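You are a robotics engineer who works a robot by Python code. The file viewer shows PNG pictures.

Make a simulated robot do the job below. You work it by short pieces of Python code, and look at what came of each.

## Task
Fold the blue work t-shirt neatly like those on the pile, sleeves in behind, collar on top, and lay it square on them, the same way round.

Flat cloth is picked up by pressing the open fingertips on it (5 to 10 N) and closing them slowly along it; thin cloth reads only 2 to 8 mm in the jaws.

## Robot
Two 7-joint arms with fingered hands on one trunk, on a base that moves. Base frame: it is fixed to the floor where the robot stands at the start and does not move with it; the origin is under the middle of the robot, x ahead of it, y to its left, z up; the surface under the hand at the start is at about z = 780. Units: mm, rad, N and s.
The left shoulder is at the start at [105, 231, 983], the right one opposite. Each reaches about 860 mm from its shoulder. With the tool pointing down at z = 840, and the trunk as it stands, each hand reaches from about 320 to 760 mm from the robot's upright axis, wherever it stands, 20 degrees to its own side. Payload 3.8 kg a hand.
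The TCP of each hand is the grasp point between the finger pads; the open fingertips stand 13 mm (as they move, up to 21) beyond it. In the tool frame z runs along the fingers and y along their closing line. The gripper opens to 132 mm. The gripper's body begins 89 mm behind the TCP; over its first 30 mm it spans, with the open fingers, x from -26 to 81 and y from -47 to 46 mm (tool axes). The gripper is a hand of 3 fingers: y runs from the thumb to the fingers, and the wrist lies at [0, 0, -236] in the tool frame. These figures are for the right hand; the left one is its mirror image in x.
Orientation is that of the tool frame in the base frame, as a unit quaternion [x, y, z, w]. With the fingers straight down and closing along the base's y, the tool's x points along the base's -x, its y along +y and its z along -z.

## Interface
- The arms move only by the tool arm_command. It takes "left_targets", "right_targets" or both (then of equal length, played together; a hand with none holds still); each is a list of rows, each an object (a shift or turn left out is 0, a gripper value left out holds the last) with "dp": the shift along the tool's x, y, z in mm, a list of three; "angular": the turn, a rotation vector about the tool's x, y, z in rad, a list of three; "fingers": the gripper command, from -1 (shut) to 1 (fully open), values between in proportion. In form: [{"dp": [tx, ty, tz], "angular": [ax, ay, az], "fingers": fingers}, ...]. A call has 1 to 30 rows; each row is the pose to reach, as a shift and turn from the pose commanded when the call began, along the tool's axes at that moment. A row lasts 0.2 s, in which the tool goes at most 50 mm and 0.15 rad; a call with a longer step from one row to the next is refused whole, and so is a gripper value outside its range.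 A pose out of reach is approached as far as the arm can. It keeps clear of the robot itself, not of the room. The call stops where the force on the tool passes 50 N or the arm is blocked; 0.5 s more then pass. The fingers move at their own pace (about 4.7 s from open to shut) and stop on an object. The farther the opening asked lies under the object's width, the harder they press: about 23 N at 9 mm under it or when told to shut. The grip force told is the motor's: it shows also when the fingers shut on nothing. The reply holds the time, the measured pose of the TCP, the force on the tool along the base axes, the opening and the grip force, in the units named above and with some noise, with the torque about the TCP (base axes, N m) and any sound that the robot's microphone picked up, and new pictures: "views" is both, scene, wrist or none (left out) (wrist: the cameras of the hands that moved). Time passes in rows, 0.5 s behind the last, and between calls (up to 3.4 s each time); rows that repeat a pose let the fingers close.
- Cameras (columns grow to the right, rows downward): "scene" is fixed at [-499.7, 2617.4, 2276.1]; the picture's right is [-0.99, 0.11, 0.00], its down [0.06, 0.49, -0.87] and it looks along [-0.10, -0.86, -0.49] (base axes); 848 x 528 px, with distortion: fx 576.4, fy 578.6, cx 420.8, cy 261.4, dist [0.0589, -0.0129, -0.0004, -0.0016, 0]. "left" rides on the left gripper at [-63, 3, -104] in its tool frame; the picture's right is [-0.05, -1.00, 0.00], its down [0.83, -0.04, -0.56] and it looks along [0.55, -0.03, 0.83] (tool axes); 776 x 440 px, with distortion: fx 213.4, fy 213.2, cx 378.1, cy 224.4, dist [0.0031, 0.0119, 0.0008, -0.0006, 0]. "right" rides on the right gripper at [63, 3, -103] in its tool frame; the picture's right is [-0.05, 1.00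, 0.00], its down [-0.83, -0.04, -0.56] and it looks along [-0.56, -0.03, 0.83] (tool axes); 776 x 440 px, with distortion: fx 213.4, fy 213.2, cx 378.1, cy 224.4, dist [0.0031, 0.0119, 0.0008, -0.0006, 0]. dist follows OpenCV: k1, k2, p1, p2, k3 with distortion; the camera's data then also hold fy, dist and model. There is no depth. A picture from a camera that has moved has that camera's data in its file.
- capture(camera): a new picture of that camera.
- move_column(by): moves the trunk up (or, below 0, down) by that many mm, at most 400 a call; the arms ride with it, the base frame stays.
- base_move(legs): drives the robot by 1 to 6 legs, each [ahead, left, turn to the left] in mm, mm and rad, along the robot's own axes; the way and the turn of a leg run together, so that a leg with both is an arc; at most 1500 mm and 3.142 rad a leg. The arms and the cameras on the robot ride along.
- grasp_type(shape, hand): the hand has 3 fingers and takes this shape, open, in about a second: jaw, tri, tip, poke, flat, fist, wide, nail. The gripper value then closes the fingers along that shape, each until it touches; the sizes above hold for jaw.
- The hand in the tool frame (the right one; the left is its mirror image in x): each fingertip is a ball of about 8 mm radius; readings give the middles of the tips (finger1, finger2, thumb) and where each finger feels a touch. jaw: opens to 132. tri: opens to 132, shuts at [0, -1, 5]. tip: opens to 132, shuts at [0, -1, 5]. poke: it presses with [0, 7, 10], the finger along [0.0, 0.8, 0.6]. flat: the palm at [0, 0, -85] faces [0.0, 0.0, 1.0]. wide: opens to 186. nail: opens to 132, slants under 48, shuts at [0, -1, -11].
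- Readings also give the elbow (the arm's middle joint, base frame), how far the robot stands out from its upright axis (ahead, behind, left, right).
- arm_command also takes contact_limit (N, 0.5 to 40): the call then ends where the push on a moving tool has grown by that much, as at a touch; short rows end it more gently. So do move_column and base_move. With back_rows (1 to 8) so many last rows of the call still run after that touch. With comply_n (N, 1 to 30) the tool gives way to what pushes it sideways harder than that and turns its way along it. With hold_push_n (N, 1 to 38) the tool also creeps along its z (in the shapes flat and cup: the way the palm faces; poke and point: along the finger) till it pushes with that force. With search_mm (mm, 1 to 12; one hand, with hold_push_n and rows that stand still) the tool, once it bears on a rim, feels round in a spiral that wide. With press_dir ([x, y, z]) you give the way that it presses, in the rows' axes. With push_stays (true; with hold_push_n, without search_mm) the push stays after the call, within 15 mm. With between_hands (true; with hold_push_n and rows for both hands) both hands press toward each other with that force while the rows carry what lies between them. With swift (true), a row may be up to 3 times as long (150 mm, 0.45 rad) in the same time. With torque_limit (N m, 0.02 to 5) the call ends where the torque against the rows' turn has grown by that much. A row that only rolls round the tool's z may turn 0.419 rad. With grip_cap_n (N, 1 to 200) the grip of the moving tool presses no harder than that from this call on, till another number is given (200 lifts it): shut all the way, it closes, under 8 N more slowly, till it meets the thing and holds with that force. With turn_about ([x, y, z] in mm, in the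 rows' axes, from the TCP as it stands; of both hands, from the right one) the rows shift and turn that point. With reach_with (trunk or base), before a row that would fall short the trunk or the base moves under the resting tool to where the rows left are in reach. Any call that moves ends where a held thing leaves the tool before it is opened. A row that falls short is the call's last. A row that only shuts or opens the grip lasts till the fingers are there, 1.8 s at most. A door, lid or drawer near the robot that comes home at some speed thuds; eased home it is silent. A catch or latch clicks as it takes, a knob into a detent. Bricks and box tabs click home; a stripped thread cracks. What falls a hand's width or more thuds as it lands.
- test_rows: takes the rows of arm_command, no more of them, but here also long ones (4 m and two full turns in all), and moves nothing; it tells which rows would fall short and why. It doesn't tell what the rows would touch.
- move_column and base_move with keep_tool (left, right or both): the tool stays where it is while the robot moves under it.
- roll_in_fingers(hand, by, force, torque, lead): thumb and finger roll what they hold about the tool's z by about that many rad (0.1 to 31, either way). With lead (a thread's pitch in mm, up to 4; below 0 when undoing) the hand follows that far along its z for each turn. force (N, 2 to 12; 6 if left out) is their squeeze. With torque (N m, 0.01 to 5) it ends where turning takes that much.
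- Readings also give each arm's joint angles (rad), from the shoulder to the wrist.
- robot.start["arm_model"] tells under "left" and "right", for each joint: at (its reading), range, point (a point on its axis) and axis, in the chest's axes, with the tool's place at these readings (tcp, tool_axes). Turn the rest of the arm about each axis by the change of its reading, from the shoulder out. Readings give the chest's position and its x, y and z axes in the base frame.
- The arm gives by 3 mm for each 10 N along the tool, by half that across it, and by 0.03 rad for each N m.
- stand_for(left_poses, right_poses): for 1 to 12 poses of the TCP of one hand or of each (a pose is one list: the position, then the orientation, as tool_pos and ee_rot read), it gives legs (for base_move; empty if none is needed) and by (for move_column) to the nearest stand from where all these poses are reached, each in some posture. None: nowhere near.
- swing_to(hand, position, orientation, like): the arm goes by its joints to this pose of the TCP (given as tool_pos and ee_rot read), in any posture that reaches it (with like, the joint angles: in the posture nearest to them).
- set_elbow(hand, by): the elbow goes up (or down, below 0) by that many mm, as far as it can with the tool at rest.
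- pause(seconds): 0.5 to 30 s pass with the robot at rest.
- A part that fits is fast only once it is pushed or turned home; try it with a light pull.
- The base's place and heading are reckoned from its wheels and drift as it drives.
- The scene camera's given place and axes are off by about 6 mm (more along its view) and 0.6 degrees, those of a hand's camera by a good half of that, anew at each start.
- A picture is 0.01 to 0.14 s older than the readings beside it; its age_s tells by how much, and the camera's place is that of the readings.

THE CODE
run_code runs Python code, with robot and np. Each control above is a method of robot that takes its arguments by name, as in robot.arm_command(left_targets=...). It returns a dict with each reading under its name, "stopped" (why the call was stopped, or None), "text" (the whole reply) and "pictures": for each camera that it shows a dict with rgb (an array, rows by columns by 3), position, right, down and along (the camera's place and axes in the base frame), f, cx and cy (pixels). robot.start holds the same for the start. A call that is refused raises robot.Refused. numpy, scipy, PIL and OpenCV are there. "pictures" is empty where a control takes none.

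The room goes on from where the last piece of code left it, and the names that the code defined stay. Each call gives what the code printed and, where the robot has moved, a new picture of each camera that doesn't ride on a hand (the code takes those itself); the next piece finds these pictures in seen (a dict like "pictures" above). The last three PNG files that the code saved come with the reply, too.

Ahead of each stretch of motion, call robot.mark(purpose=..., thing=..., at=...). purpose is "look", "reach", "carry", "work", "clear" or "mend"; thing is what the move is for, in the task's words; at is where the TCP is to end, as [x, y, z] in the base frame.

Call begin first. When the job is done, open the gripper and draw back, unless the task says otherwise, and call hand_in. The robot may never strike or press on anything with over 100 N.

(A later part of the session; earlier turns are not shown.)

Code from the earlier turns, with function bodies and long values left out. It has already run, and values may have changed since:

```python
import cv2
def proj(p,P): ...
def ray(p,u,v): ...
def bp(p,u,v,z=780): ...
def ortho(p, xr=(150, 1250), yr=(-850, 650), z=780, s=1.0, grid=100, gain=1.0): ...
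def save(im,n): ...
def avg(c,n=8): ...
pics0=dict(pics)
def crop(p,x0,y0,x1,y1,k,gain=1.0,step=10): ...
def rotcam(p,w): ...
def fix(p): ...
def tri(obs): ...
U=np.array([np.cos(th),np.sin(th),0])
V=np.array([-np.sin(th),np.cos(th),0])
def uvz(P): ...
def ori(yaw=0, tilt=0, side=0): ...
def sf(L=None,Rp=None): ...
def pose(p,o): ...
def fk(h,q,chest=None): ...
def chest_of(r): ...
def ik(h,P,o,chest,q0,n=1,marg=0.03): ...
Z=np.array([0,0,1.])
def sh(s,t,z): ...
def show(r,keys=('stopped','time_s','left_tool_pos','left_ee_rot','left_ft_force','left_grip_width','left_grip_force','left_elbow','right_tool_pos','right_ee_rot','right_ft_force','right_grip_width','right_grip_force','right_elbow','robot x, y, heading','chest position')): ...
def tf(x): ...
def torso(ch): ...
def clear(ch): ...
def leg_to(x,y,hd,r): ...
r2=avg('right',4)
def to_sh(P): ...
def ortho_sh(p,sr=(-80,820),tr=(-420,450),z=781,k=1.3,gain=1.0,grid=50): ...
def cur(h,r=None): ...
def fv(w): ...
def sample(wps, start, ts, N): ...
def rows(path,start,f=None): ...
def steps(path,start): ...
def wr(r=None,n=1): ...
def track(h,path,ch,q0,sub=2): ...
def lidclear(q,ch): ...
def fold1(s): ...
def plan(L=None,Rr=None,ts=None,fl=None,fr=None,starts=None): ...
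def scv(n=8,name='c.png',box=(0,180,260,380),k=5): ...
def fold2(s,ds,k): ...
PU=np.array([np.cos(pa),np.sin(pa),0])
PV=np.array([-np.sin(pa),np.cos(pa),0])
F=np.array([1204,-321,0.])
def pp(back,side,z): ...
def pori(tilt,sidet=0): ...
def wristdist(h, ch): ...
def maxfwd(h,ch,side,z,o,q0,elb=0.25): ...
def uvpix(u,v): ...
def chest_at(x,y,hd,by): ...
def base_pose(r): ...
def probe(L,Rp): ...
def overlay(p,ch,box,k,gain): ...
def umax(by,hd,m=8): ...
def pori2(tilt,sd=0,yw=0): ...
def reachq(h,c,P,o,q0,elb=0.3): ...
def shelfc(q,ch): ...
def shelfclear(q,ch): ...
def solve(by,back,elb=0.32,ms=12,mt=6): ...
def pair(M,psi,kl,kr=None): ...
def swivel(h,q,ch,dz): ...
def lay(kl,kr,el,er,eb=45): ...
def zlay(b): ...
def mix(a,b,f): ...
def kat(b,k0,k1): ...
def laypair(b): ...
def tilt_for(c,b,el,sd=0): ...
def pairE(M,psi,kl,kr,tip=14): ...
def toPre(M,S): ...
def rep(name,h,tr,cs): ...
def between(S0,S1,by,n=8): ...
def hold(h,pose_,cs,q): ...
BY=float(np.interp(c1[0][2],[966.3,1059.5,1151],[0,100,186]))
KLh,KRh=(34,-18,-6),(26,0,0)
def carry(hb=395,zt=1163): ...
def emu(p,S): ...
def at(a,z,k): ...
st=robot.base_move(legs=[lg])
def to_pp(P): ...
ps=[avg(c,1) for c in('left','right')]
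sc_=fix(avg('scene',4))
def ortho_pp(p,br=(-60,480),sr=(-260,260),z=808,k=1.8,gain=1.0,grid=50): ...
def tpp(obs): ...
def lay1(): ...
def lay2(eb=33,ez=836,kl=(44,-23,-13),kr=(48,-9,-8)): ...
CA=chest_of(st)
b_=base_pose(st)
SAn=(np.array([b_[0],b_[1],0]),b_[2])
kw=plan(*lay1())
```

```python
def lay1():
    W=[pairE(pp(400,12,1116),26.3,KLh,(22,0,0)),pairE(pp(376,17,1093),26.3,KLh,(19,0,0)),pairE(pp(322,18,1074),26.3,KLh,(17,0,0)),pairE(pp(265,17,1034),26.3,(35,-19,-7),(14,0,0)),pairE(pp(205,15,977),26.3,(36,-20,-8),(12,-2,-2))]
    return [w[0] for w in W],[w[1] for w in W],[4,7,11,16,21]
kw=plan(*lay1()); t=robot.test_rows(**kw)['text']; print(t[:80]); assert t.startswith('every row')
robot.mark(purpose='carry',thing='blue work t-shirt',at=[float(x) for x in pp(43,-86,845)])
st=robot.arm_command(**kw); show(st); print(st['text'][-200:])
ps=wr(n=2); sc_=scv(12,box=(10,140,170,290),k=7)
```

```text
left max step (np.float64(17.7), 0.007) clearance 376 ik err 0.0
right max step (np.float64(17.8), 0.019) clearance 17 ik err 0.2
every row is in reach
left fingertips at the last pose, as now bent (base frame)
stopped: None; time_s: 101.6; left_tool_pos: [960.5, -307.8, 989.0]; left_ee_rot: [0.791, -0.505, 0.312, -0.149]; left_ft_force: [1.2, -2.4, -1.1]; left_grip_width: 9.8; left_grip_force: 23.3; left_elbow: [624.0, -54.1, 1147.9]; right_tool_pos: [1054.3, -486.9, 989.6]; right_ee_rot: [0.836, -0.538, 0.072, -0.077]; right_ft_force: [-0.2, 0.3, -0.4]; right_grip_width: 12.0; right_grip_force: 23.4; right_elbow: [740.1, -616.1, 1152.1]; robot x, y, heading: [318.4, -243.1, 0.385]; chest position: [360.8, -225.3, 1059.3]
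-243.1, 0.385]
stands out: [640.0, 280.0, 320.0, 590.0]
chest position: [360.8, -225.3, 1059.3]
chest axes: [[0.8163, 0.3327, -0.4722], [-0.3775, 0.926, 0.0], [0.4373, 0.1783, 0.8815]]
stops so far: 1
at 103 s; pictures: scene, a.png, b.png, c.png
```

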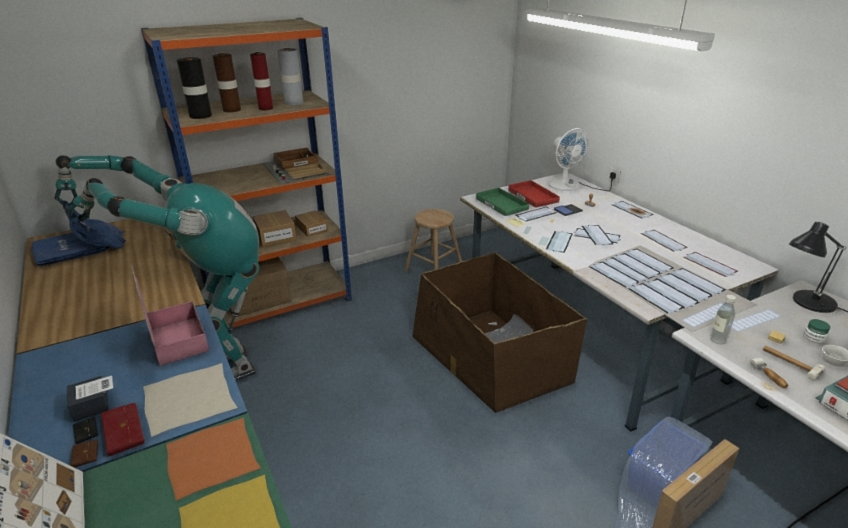

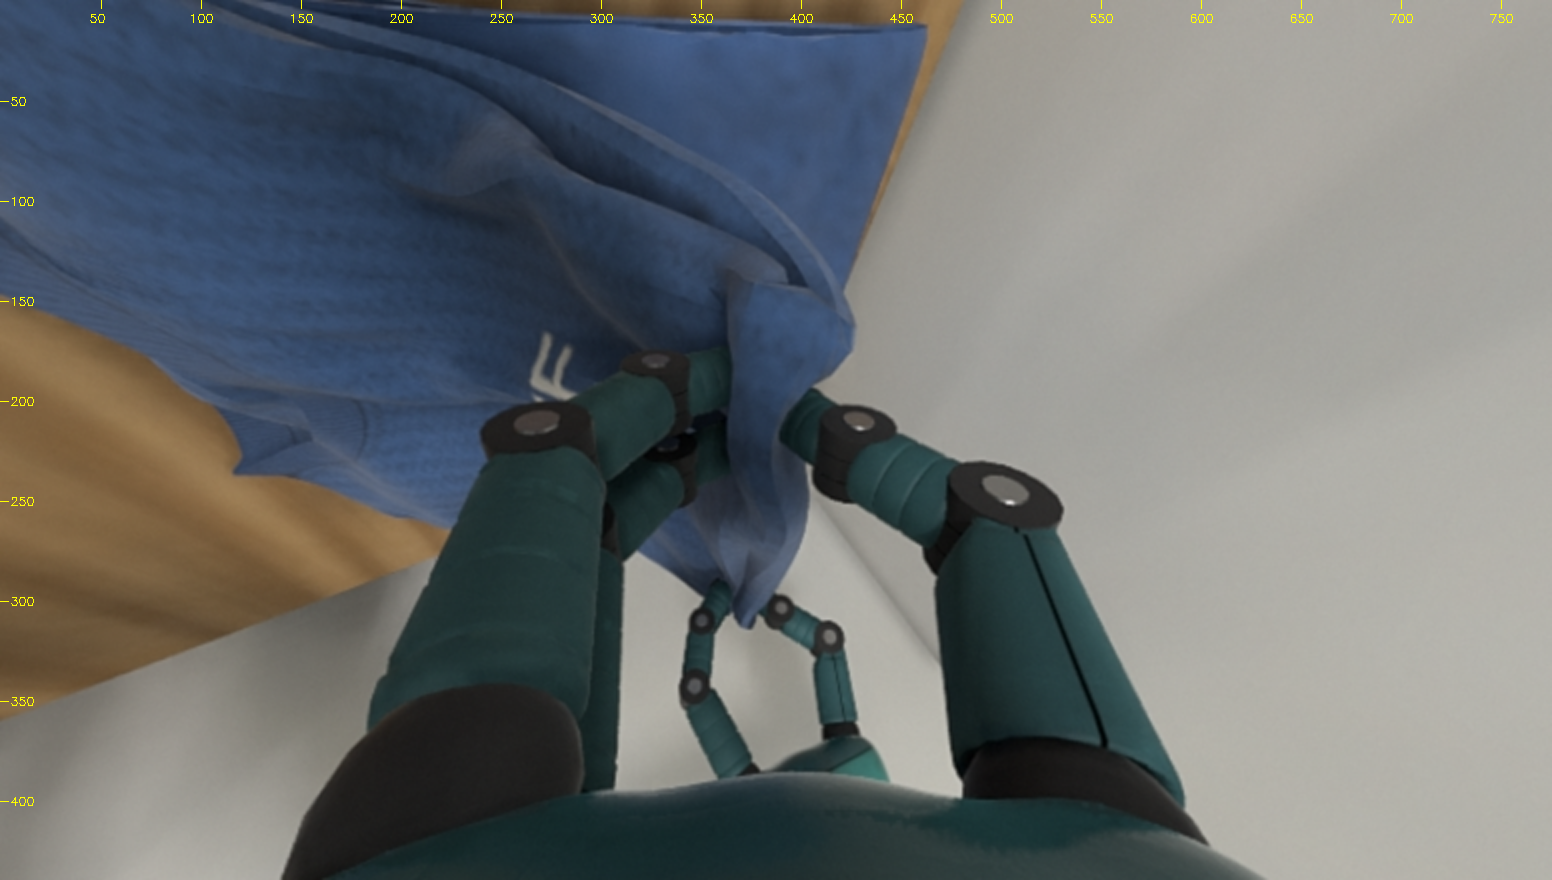

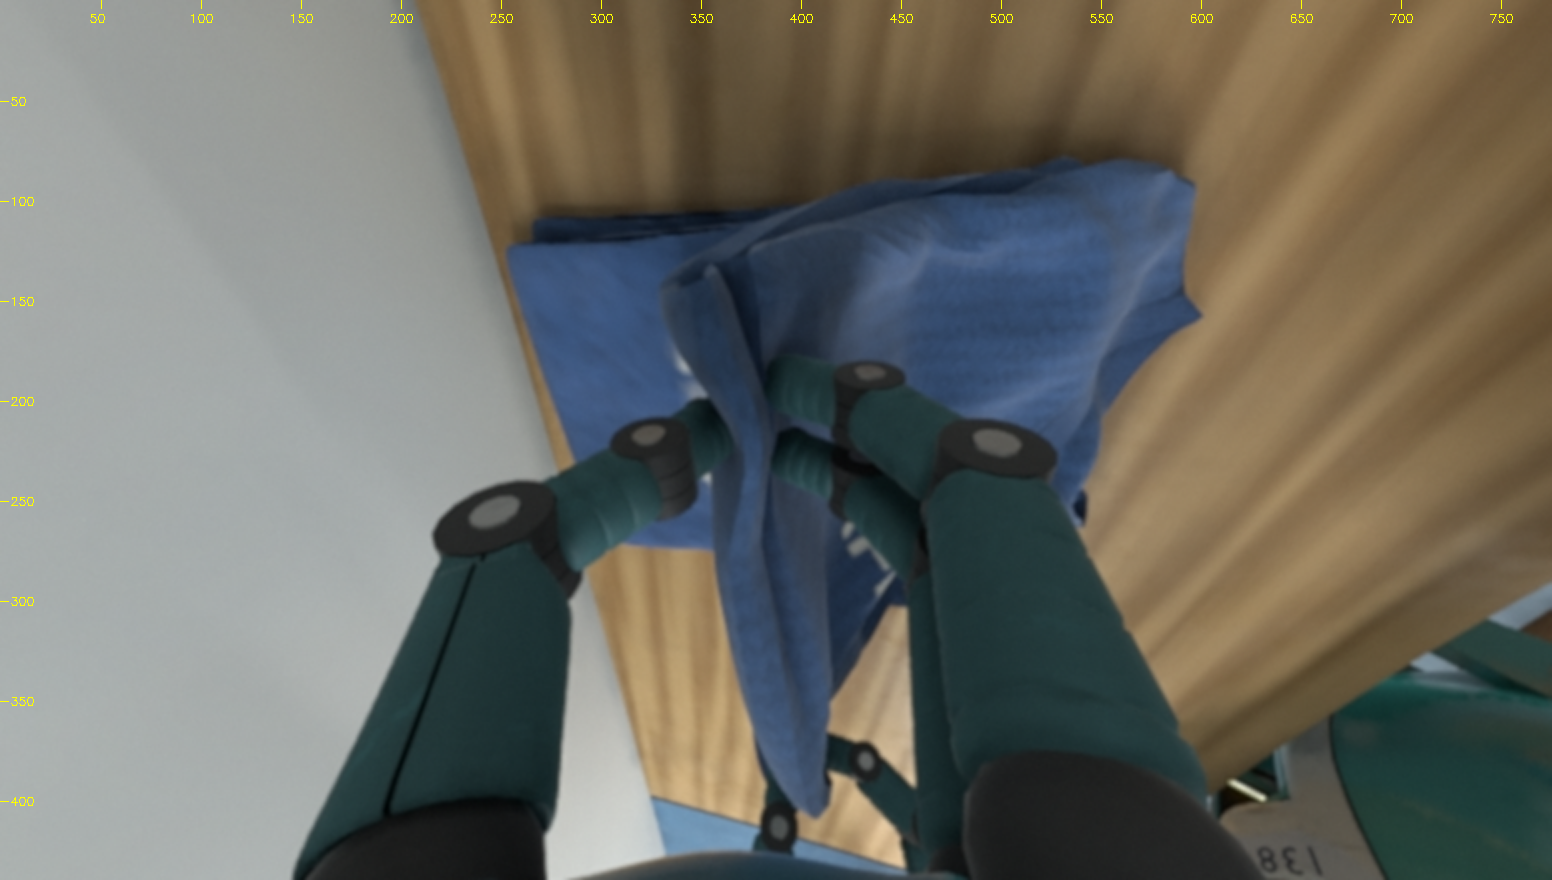

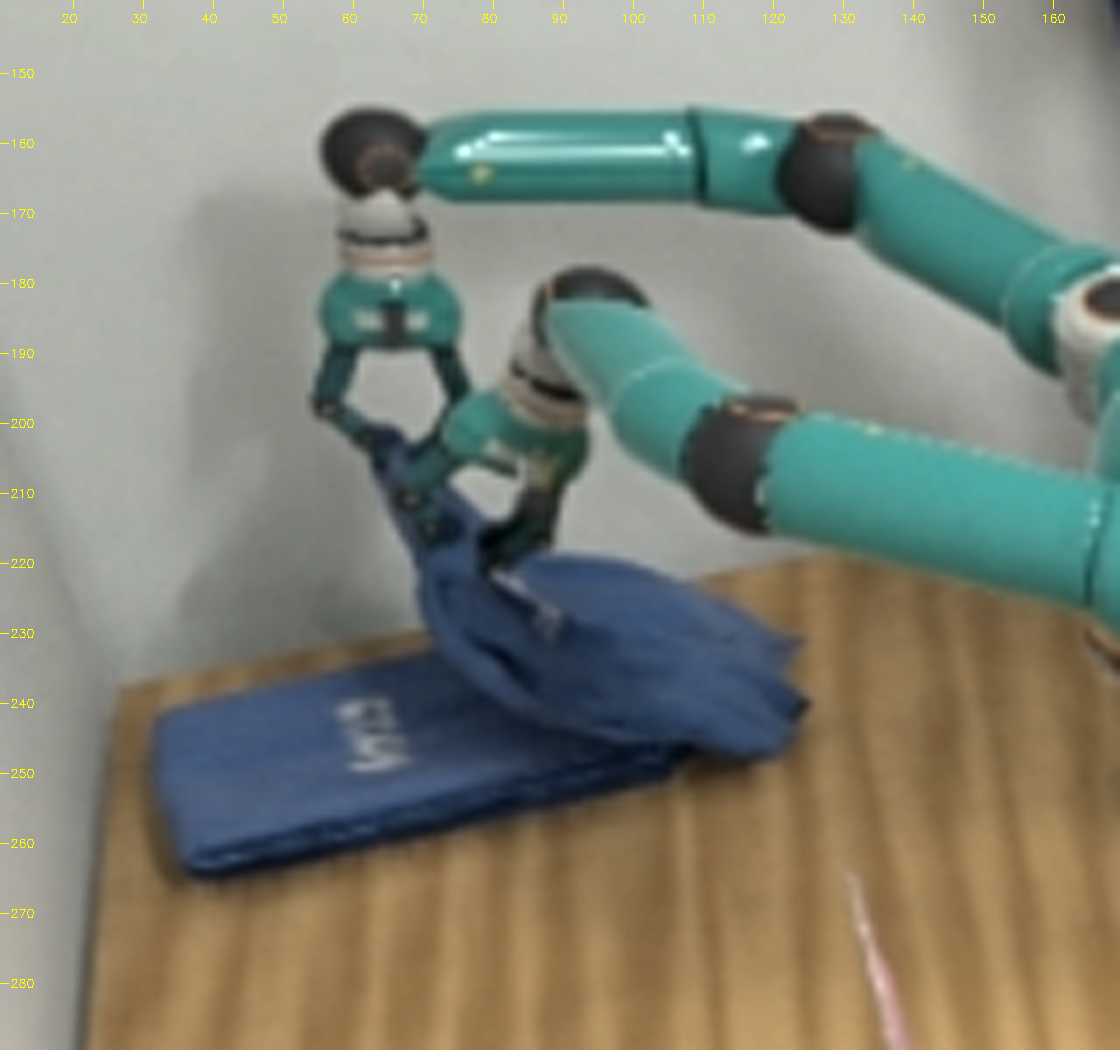

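```python
b_=base_pose(st); SAn=(np.array([b_[0],b_[1],0]),b_[2]); SB=(210*U-315*V,7.)
cs=between(SAn,SB,BY)
for h in ('left','right'): rep('turn',h,hold(h,cur(h),cs,st[h+'_joint angles']),cs)
assert min(shelfclear(t[0],c) for t,c in zip(hold('right',cur('right'),cs,st['right_joint angles']),cs))>=12
st=robot.base_move(legs=[leg_to(SB[0][0],SB[0][1],SB[1],st)],keep_tool='both'); show(st); print(st['text'][-260:])
b_=base_pose(st); print(b_,uvz(np.array([b_[0],b_[1],0])),clear(chest_of(st)),shelfclear(st['right_joint angles'],chest_of(st)))
for h in ('left','right'): p,o=cur(h); print(h,to_pp(p+o.apply([0,0,14])))
ps=[avg(c,2) for c in('left','right')]; sc_=fix(avg('scene',8))
save(np.hstack([ortho_pp(ps[0],z=816,k=1.5),ortho_pp(ps[1],z=816,k=1.5)]),'a.png'); save(crop(sc_,10,140,170,290,7,1.8),'b.png')
```

```text
left  turn   clr 372 err 0.0 elbow min 0.91 j6 max 1.27 q [ 2.36  0.36 -1.43  1.2  -1.92  1.27  1.75]
right turn   clr 16 err 0.1 elbow min 0.72 j6 max 1.59 q [ 2.17  1.05 -1.36  0.72 -1.47  1.59 -0.14]
stopped: None; time_s: 106.1; left_tool_pos: [960.7, -309.1, 989.3]; left_ee_rot: [0.79, -0.506, 0.312, -0.148]; left_ft_force: [0.1, -2.1, -0.6]; left_grip_width: 9.8; left_grip_force: 23.4; left_elbow: [679.9, -19.8, 1157.7]; right_tool_pos: [1054.3, -487.8, 989.0]; right_ee_rot: [0.835, -0.54, 0.073, -0.079]; right_ft_force: [-0.4, 0.1, -0.3]; right_grip_width: 12.0; right_grip_force: 23.2; right_elbow: [719.3, -553.1, 1150.0]; robot x, y, heading: [307.0, -216.7, 0.118]; chest position: [352.7, -214.0, 1059.2]
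left (down, up): [-360.0, 121.0]
robot x, y, heading: [307.0, -216.7, 0.118]
stands out: [760.0, 280.0, 300.0, 440.0]
chest position: [352.7, -214.0, 1059.2]
chest axes: [[0.875, 0.1057, -0.4725], [-0.12, 0.9928, 0.0], [0.4691, 0.0567, 0.8813]]
stops so far: 1
(np.float64(308.03382296244246), np.float64(-219.3988126959175), np.float64(6.891923076408466)) [ 211. -314.    0.] (10, 144) 17
left [205. 113. 979.]
right [205. -84. 975.]
at 106 s; pictures: scene, a.png, b.png
```

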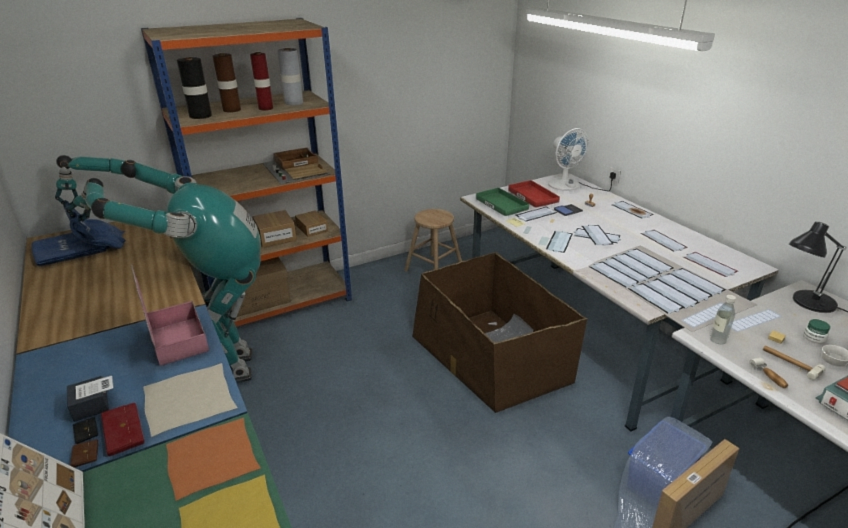

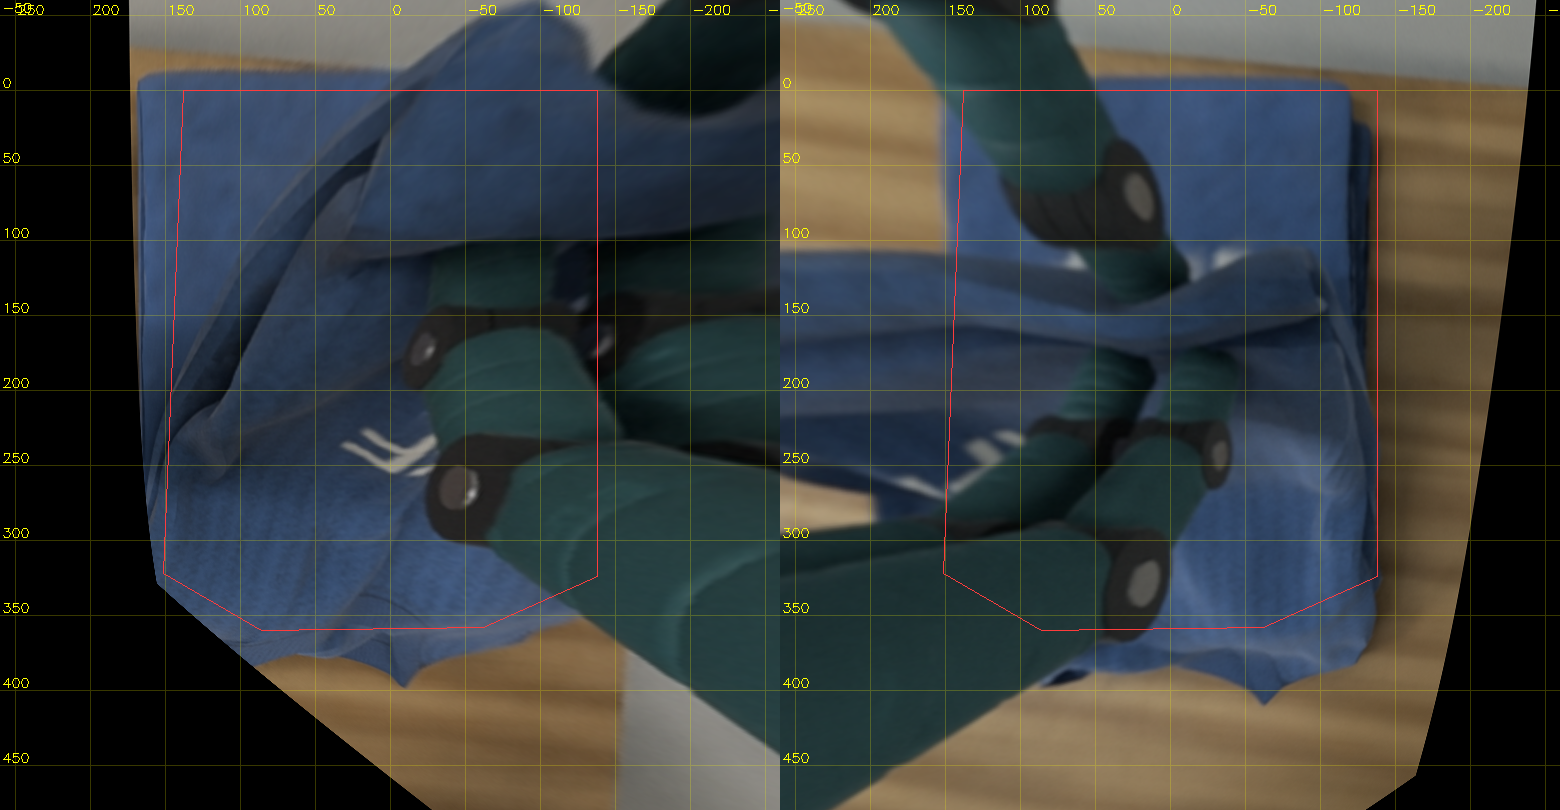

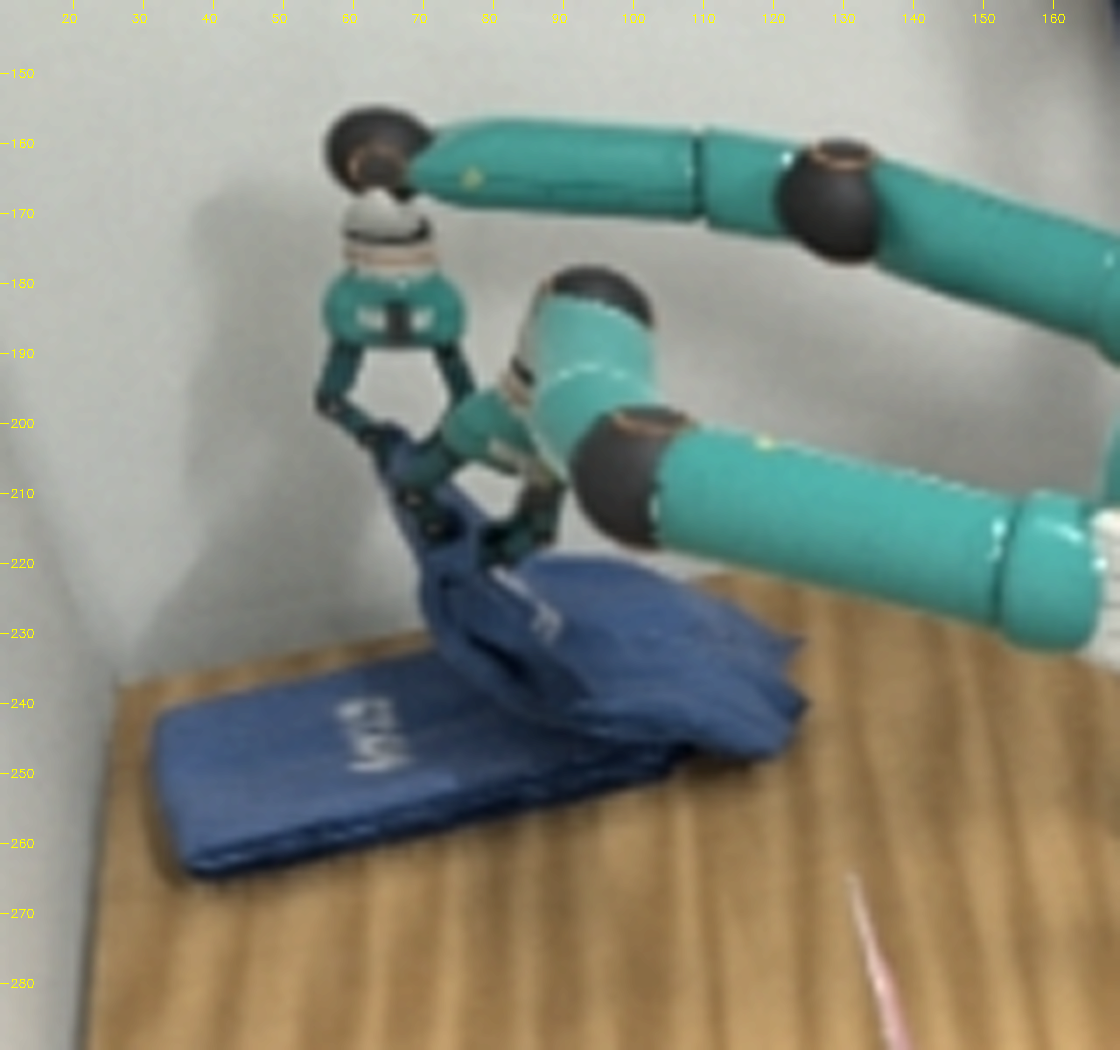

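```python
def lay2(eb,ez,kl,kr,lat=19):
    W=[pairE(pp(148,17,926),26.3,(37,-20,-9),(20,-4,-4)),pairE(pp(85,lat,874),26.3,(40,-21,-11),(33,-6,-6)),pairE(pp(eb,lat,ez),26.3,kl,kr)]
    return [w[0] for w in W],[w[1] for w in W],[4,9,16]
ch=chest_of(st)
for eb,kl,kr in [(25,(44,-24,-14),(45,-8,-7)),(25,(43,-23,-13),(42,-8,-7)),(30,(42,-22,-12),(42,-7,-6))]:
    W=lay2(eb,842,kl,kr); print('==',eb,kl,kr)
    for i,h in enumerate(('left','right')):
        rep('lay2',h,track(h,sample(W[i],cur(h),W[2],16),ch,st[h+'_joint angles']),ch)
    print(robot.test_rows(**plan(*W))['text'])
```

```text
== 25 (44, -24, -14) (45, -8, -7)
left  lay2   clr 369 err 0.0 elbow min 0.52 j6 max 1.24 q [ 2.05  0.2  -1.47  0.52 -1.99  0.71  1.28]
right lay2   clr 18 err 0.1 elbow min 0.48 j6 max 1.52 q [ 1.88  0.76 -1.34  0.48 -1.58  0.68 -0.1 ]
left max step (np.float64(20.2), 0.014) clearance 369 ik err 0.0
right max step (np.float64(19.9), 0.05) clearance 18 ik err 0.1
every row is in reach
left fingertips at the last pose, as now bent (base frame): [[1113.0, -219.0, 838.0], [1118.0, -240.0, 849.0], [1126.0, -221.0, 857.0]]
right fingertips at the last pose, as now bent (base frame): [[1206.0, -420.0, 841.0], [1198.0, -398.0, 836.0], [1215.0, -402.0, 856.0]]
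== 25 (43, -23, -13) (42, -8, -7)
left  lay2   clr 369 err 0.1 elbow min 0.43 j6 max 1.24 q [ 2.06  0.15 -1.45  0.43 -1.95  0.73  1.22]
right lay2   clr 18 err 1.1 elbow min 0.19 j6 max 1.52 q [ 1.93  0.62 -1.28  0.19 -1.5   0.76 -0.31]
left max step (np.float64(20.2), 0.012) clearance 369 ik err 0.1
right max step (np.float64(19.9), 0.051) clearance 18 ik err 1.1
every row is in reach
left fingertips at the last pose, as now bent (base frame): [[1113.0, -219.0, 839.0], [1118.0, -240.0, 849.0], [1127.0, -221.0, 858.0]]
right fingertips at the last pose, as now bent (base frame): [[1206.0, -420.0, 842.0], [1198.0, -398.0, 837.0], [1215.0, -402.0, 856.0]]
== 30 (42, -22, -12) (42, -7, -6)
left  lay2   clr 369 err 0.1 elbow min 0.41 j6 max 1.24 q [ 2.07  0.14 -1.45  0.41 -1.94  0.76  1.21]
right lay2   clr 18 err 0.1 elbow min 0.34 j6 max 1.52 q [ 1.9   0.7  -1.29  0.34 -1.51  0.77 -0.25]
left max step (np.float64(20.2), 0.013) clearance 369 ik err 0.1
right max step (np.float64(19.9), 0.051) clearance 18 ik err 0.1
every row is in reach
left fingertips at the last pose, as now bent (base frame): [[1108.0, -222.0, 839.0], [1114.0, -243.0, 849.0], [1122.0, -224.0, 858.0]]
right fingertips at the last pose, as now bent (base frame): [[1202.0, -423.0, 841.0], [1193.0, -401.0, 837.0], [1211.0, -404.0, 856.0]]
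at 107 s; pictures: scene
```

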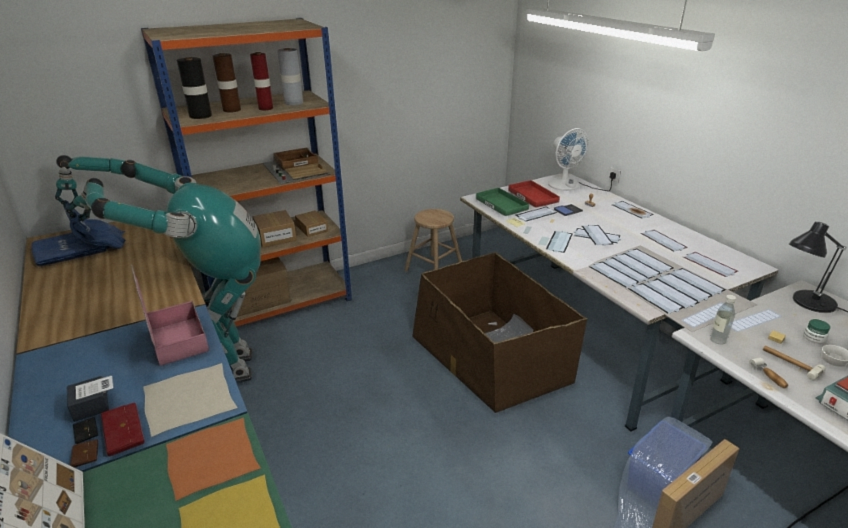

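```python
KLe,KRe=(44,-24,-14),(45,-8,-7)
kw=plan(*lay2(26,848,KLe,KRe))
st=robot.arm_command(**kw); show(st); print(st['text'][-200:])
for h in ('left','right'): p,o=cur(h); print(h,to_pp(p+o.apply([0,0,14])),st[h+'_joint angles'])
ps=wr(n=2); sc_=scv(12,box=(10,160,170,290),k=8)
```

```text
left max step (np.float64(20.2), 0.014) clearance 369 ik err 0.0
right max step (np.float64(19.9), 0.05) clearance 18 ik err 0.0
stopped: None; time_s: 111.0; left_tool_pos: [1117.7, -225.1, 859.3]; left_ee_rot: [0.755, -0.509, 0.38, -0.165]; left_ft_force: [-0.3, -2.7, -0.7]; left_grip_width: 9.8; left_grip_force: 22.7; left_elbow: [688.9, -37.1, 1045.9]; right_tool_pos: [1205.2, -405.9, 856.4]; right_ee_rot: [0.768, -0.511, 0.273, -0.274]; right_ft_force: [-1.0, -0.2, 0.0]; right_grip_width: 11.8; right_grip_force: 23.3; right_elbow: [746.8, -492.0, 1045.0]; robot x, y, heading: [307.0, -216.7, 0.118]; chest position: [352.6, -214.0, 1059.2]
6.7, 0.118]
stands out: [890.0, 280.0, 310.0, 380.0]
chest position: [352.6, -214.0, 1059.2]
chest axes: [[0.875, 0.1056, -0.4724], [-0.1199, 0.9928, -0.0001], [0.469, 0.0567, 0.8814]]
stops so far: 1
left [ 26. 118. 850.] [2.054, 0.215, -1.457, 0.548, -2.002, 0.726, 1.299]
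right [ 27. -79. 847.] [1.887, 0.778, -1.33, 0.522, -1.606, 0.698, -0.079]
at 113 s; pictures: scene, a.png, b.png, c.png
```

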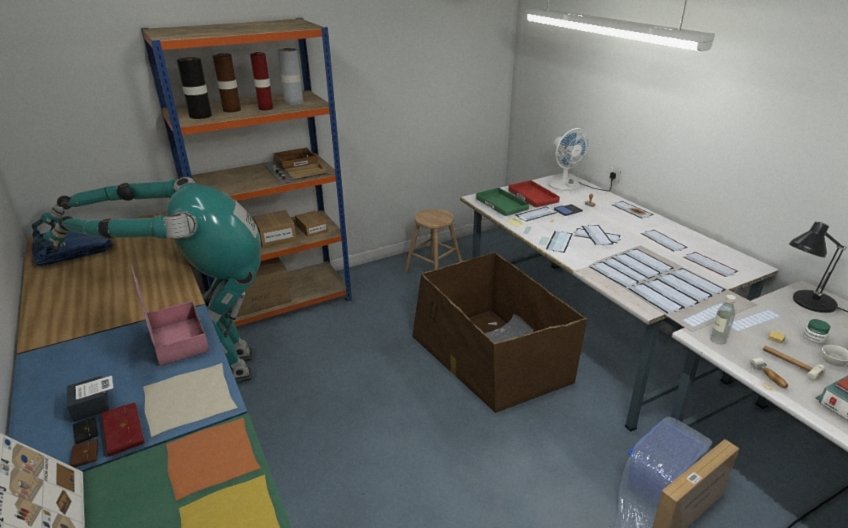

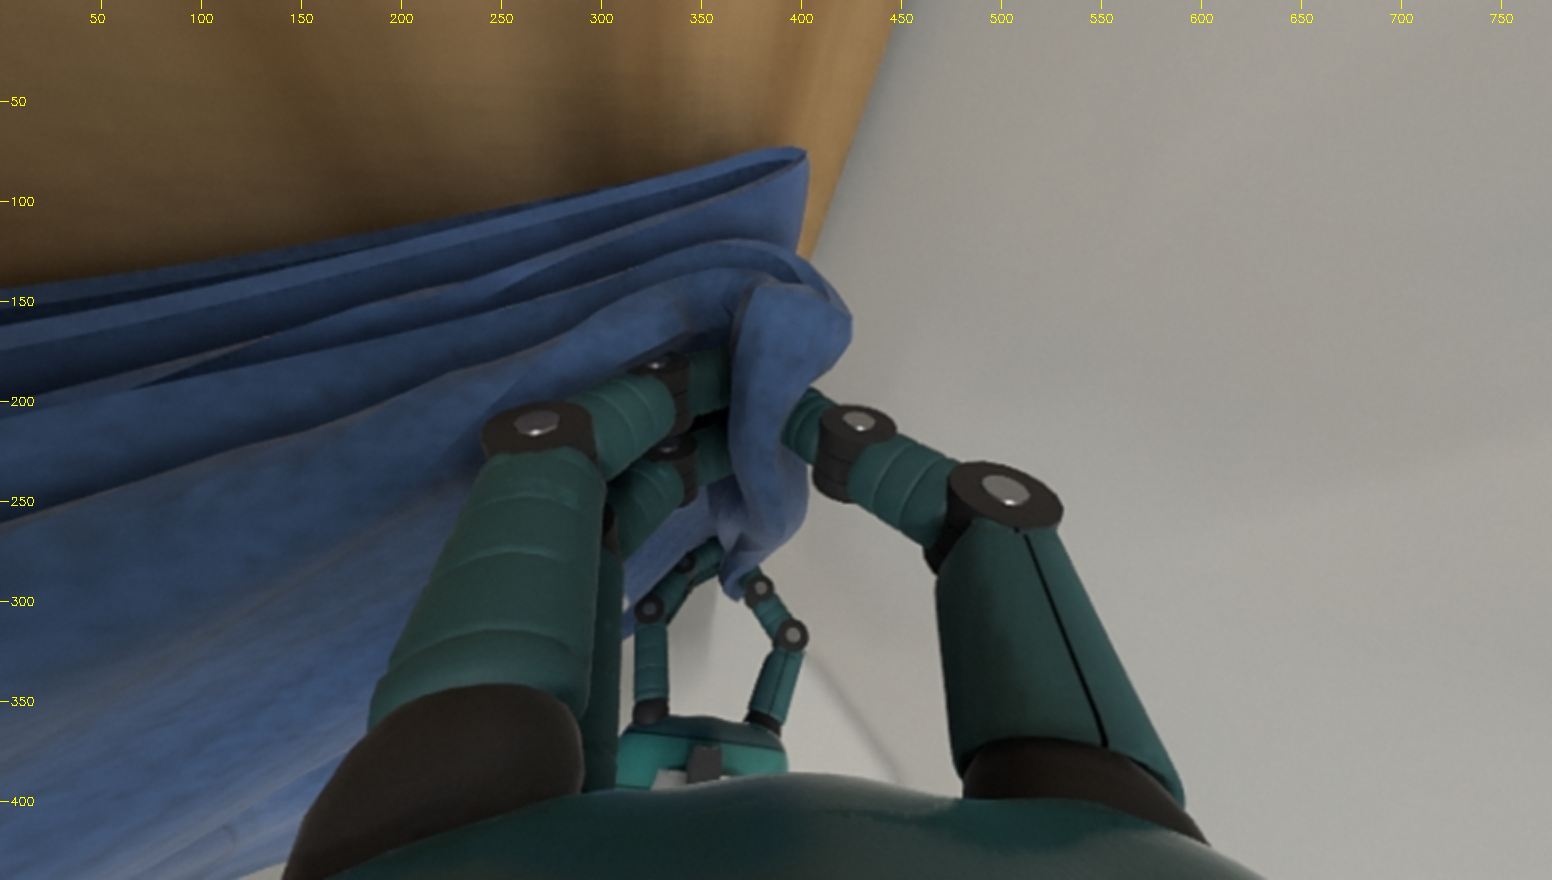

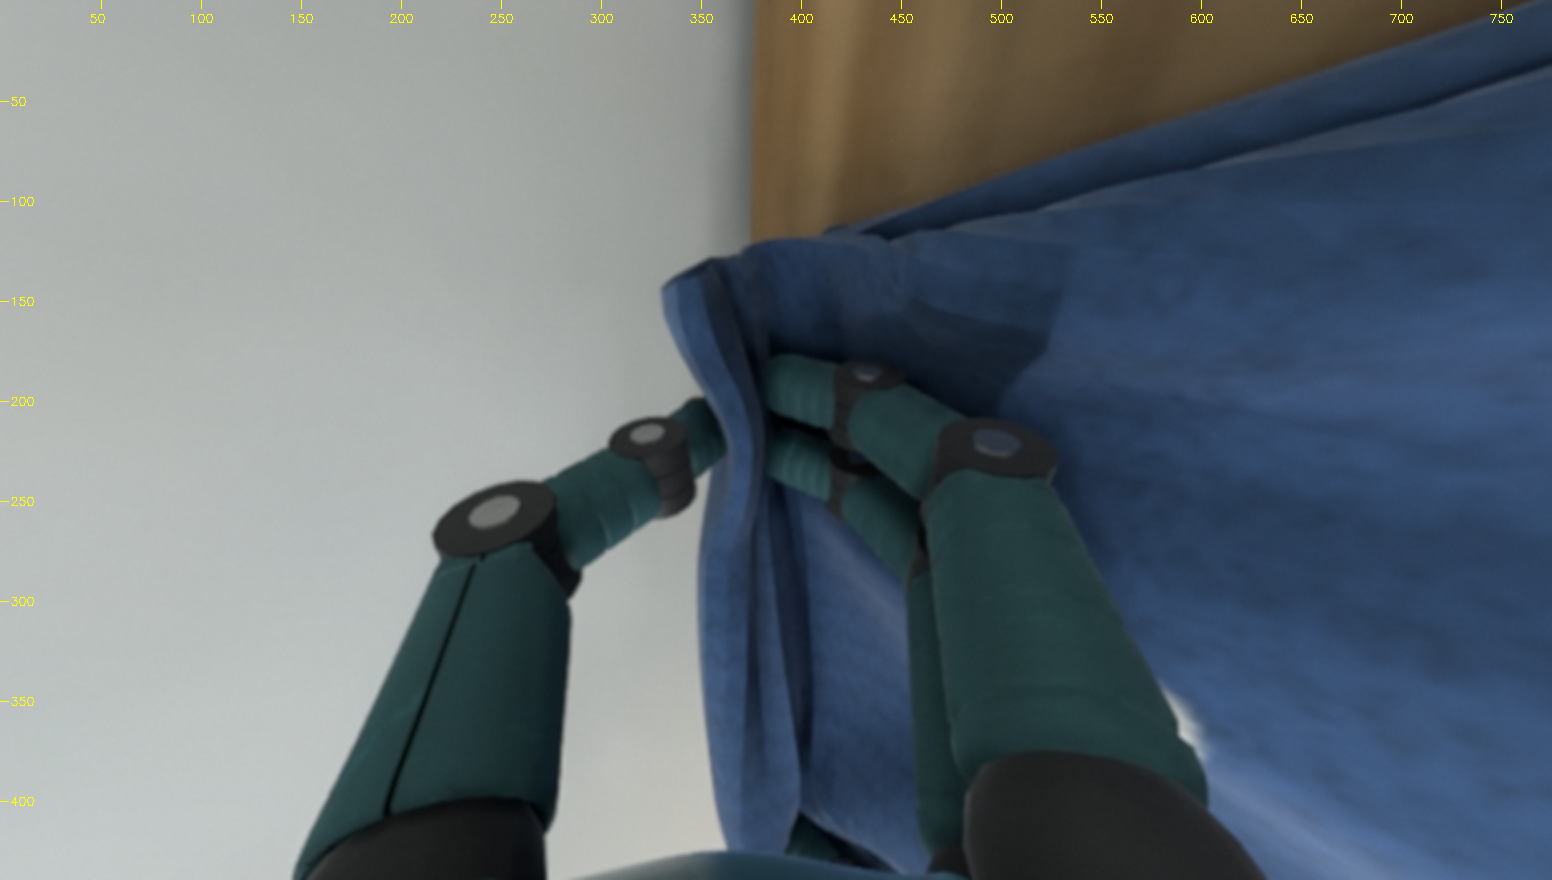

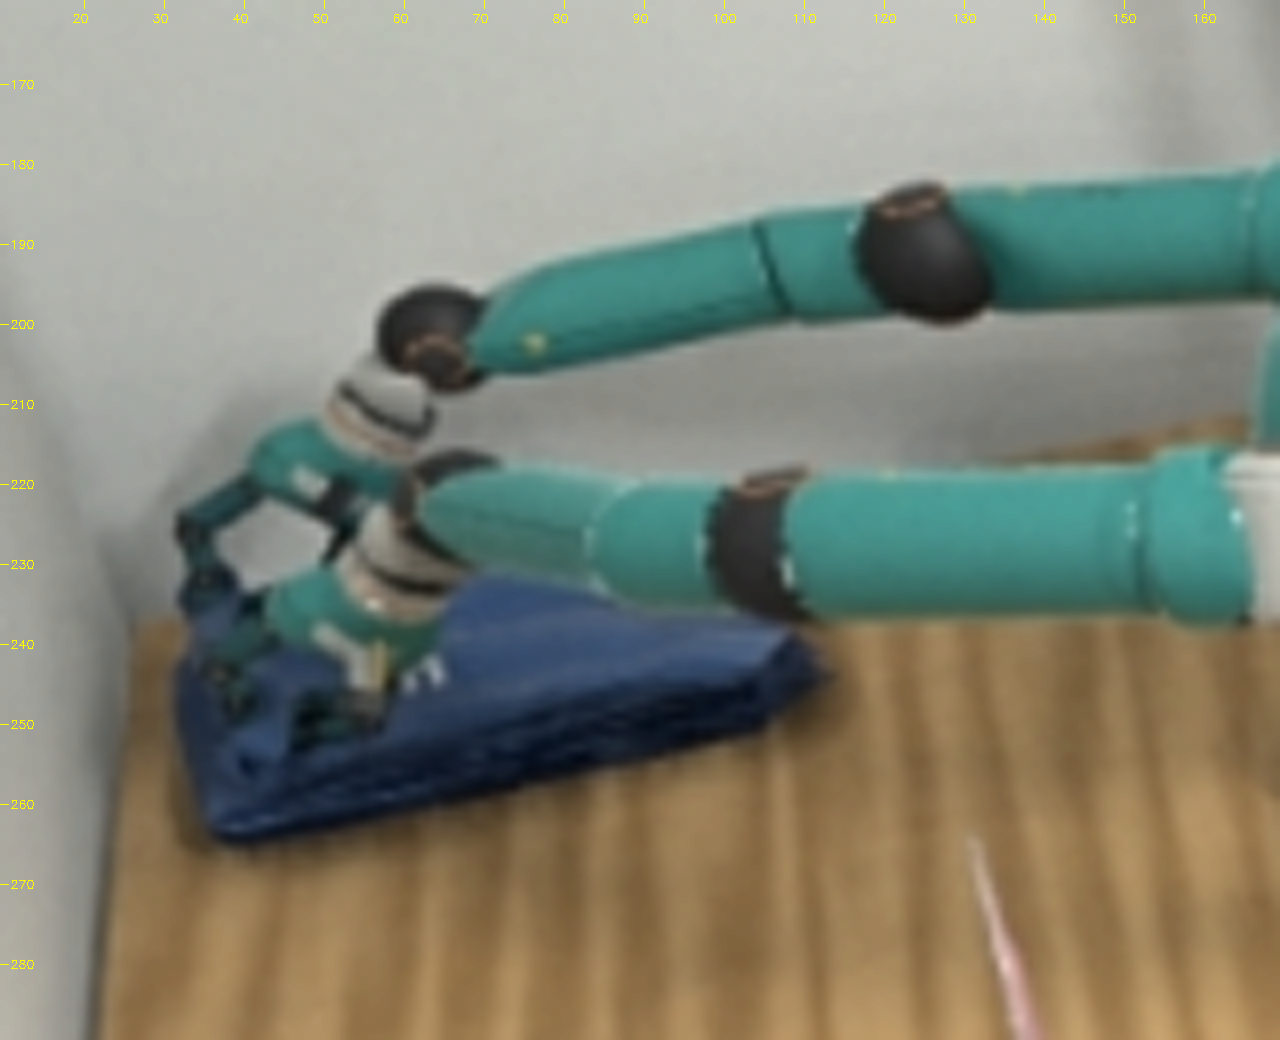

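```python
robot.mark(purpose='clear',thing='blue work t-shirt',at=[float(x) for x in pp(32,-77,880)])
pL,oL=cur('left'); pR,oR=cur('right')
f=[fv(w) for w in [16,21,26,31,36,41,46,51,56,60]]
kw=plan([(pL+3*PU+7*Z,oL),(pL+7*PU+20*Z,oL)],[(pR+3*PU+7*Z,oR),(pR+7*PU+20*Z,oR)],[4,10],f,f)
t=robot.test_rows(**kw)['text']; print(t[:60]); assert t.startswith('every row')
st=robot.arm_command(**kw); show(st)
ps=wr(n=2); sc_=scv(12,box=(10,160,170,290),k=8)
```

```text
left max step (np.float64(2.5), 0.0) clearance 369 ik err 0.1
right max step (np.float64(2.5), 0.0) clearance 24 ik err 0.1
every row is in reach
left fingertips at the last pose, as n
stopped: None; time_s: 115.0; left_tool_pos: [1124.1, -221.9, 878.8]; left_ee_rot: [0.754, -0.509, 0.381, -0.165]; left_ft_force: [0.3, -2.2, -0.9]; left_grip_width: 58.6; left_grip_force: 0.0; left_elbow: [687.1, -45.0, 1053.9]; right_tool_pos: [1211.7, -403.6, 876.6]; right_ee_rot: [0.767, -0.511, 0.274, -0.274]; right_ft_force: [0.1, 0.0, -0.2]; right_grip_width: 59.8; right_grip_force: 0.1; right_elbow: [749.2, -472.0, 1052.9]; robot x, y, heading: [307.0, -216.7, 0.118]; chest position: [352.6, -214.1, 1059.2]
at 115 s; pictures: scene, a.png, b.png, c.png
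```

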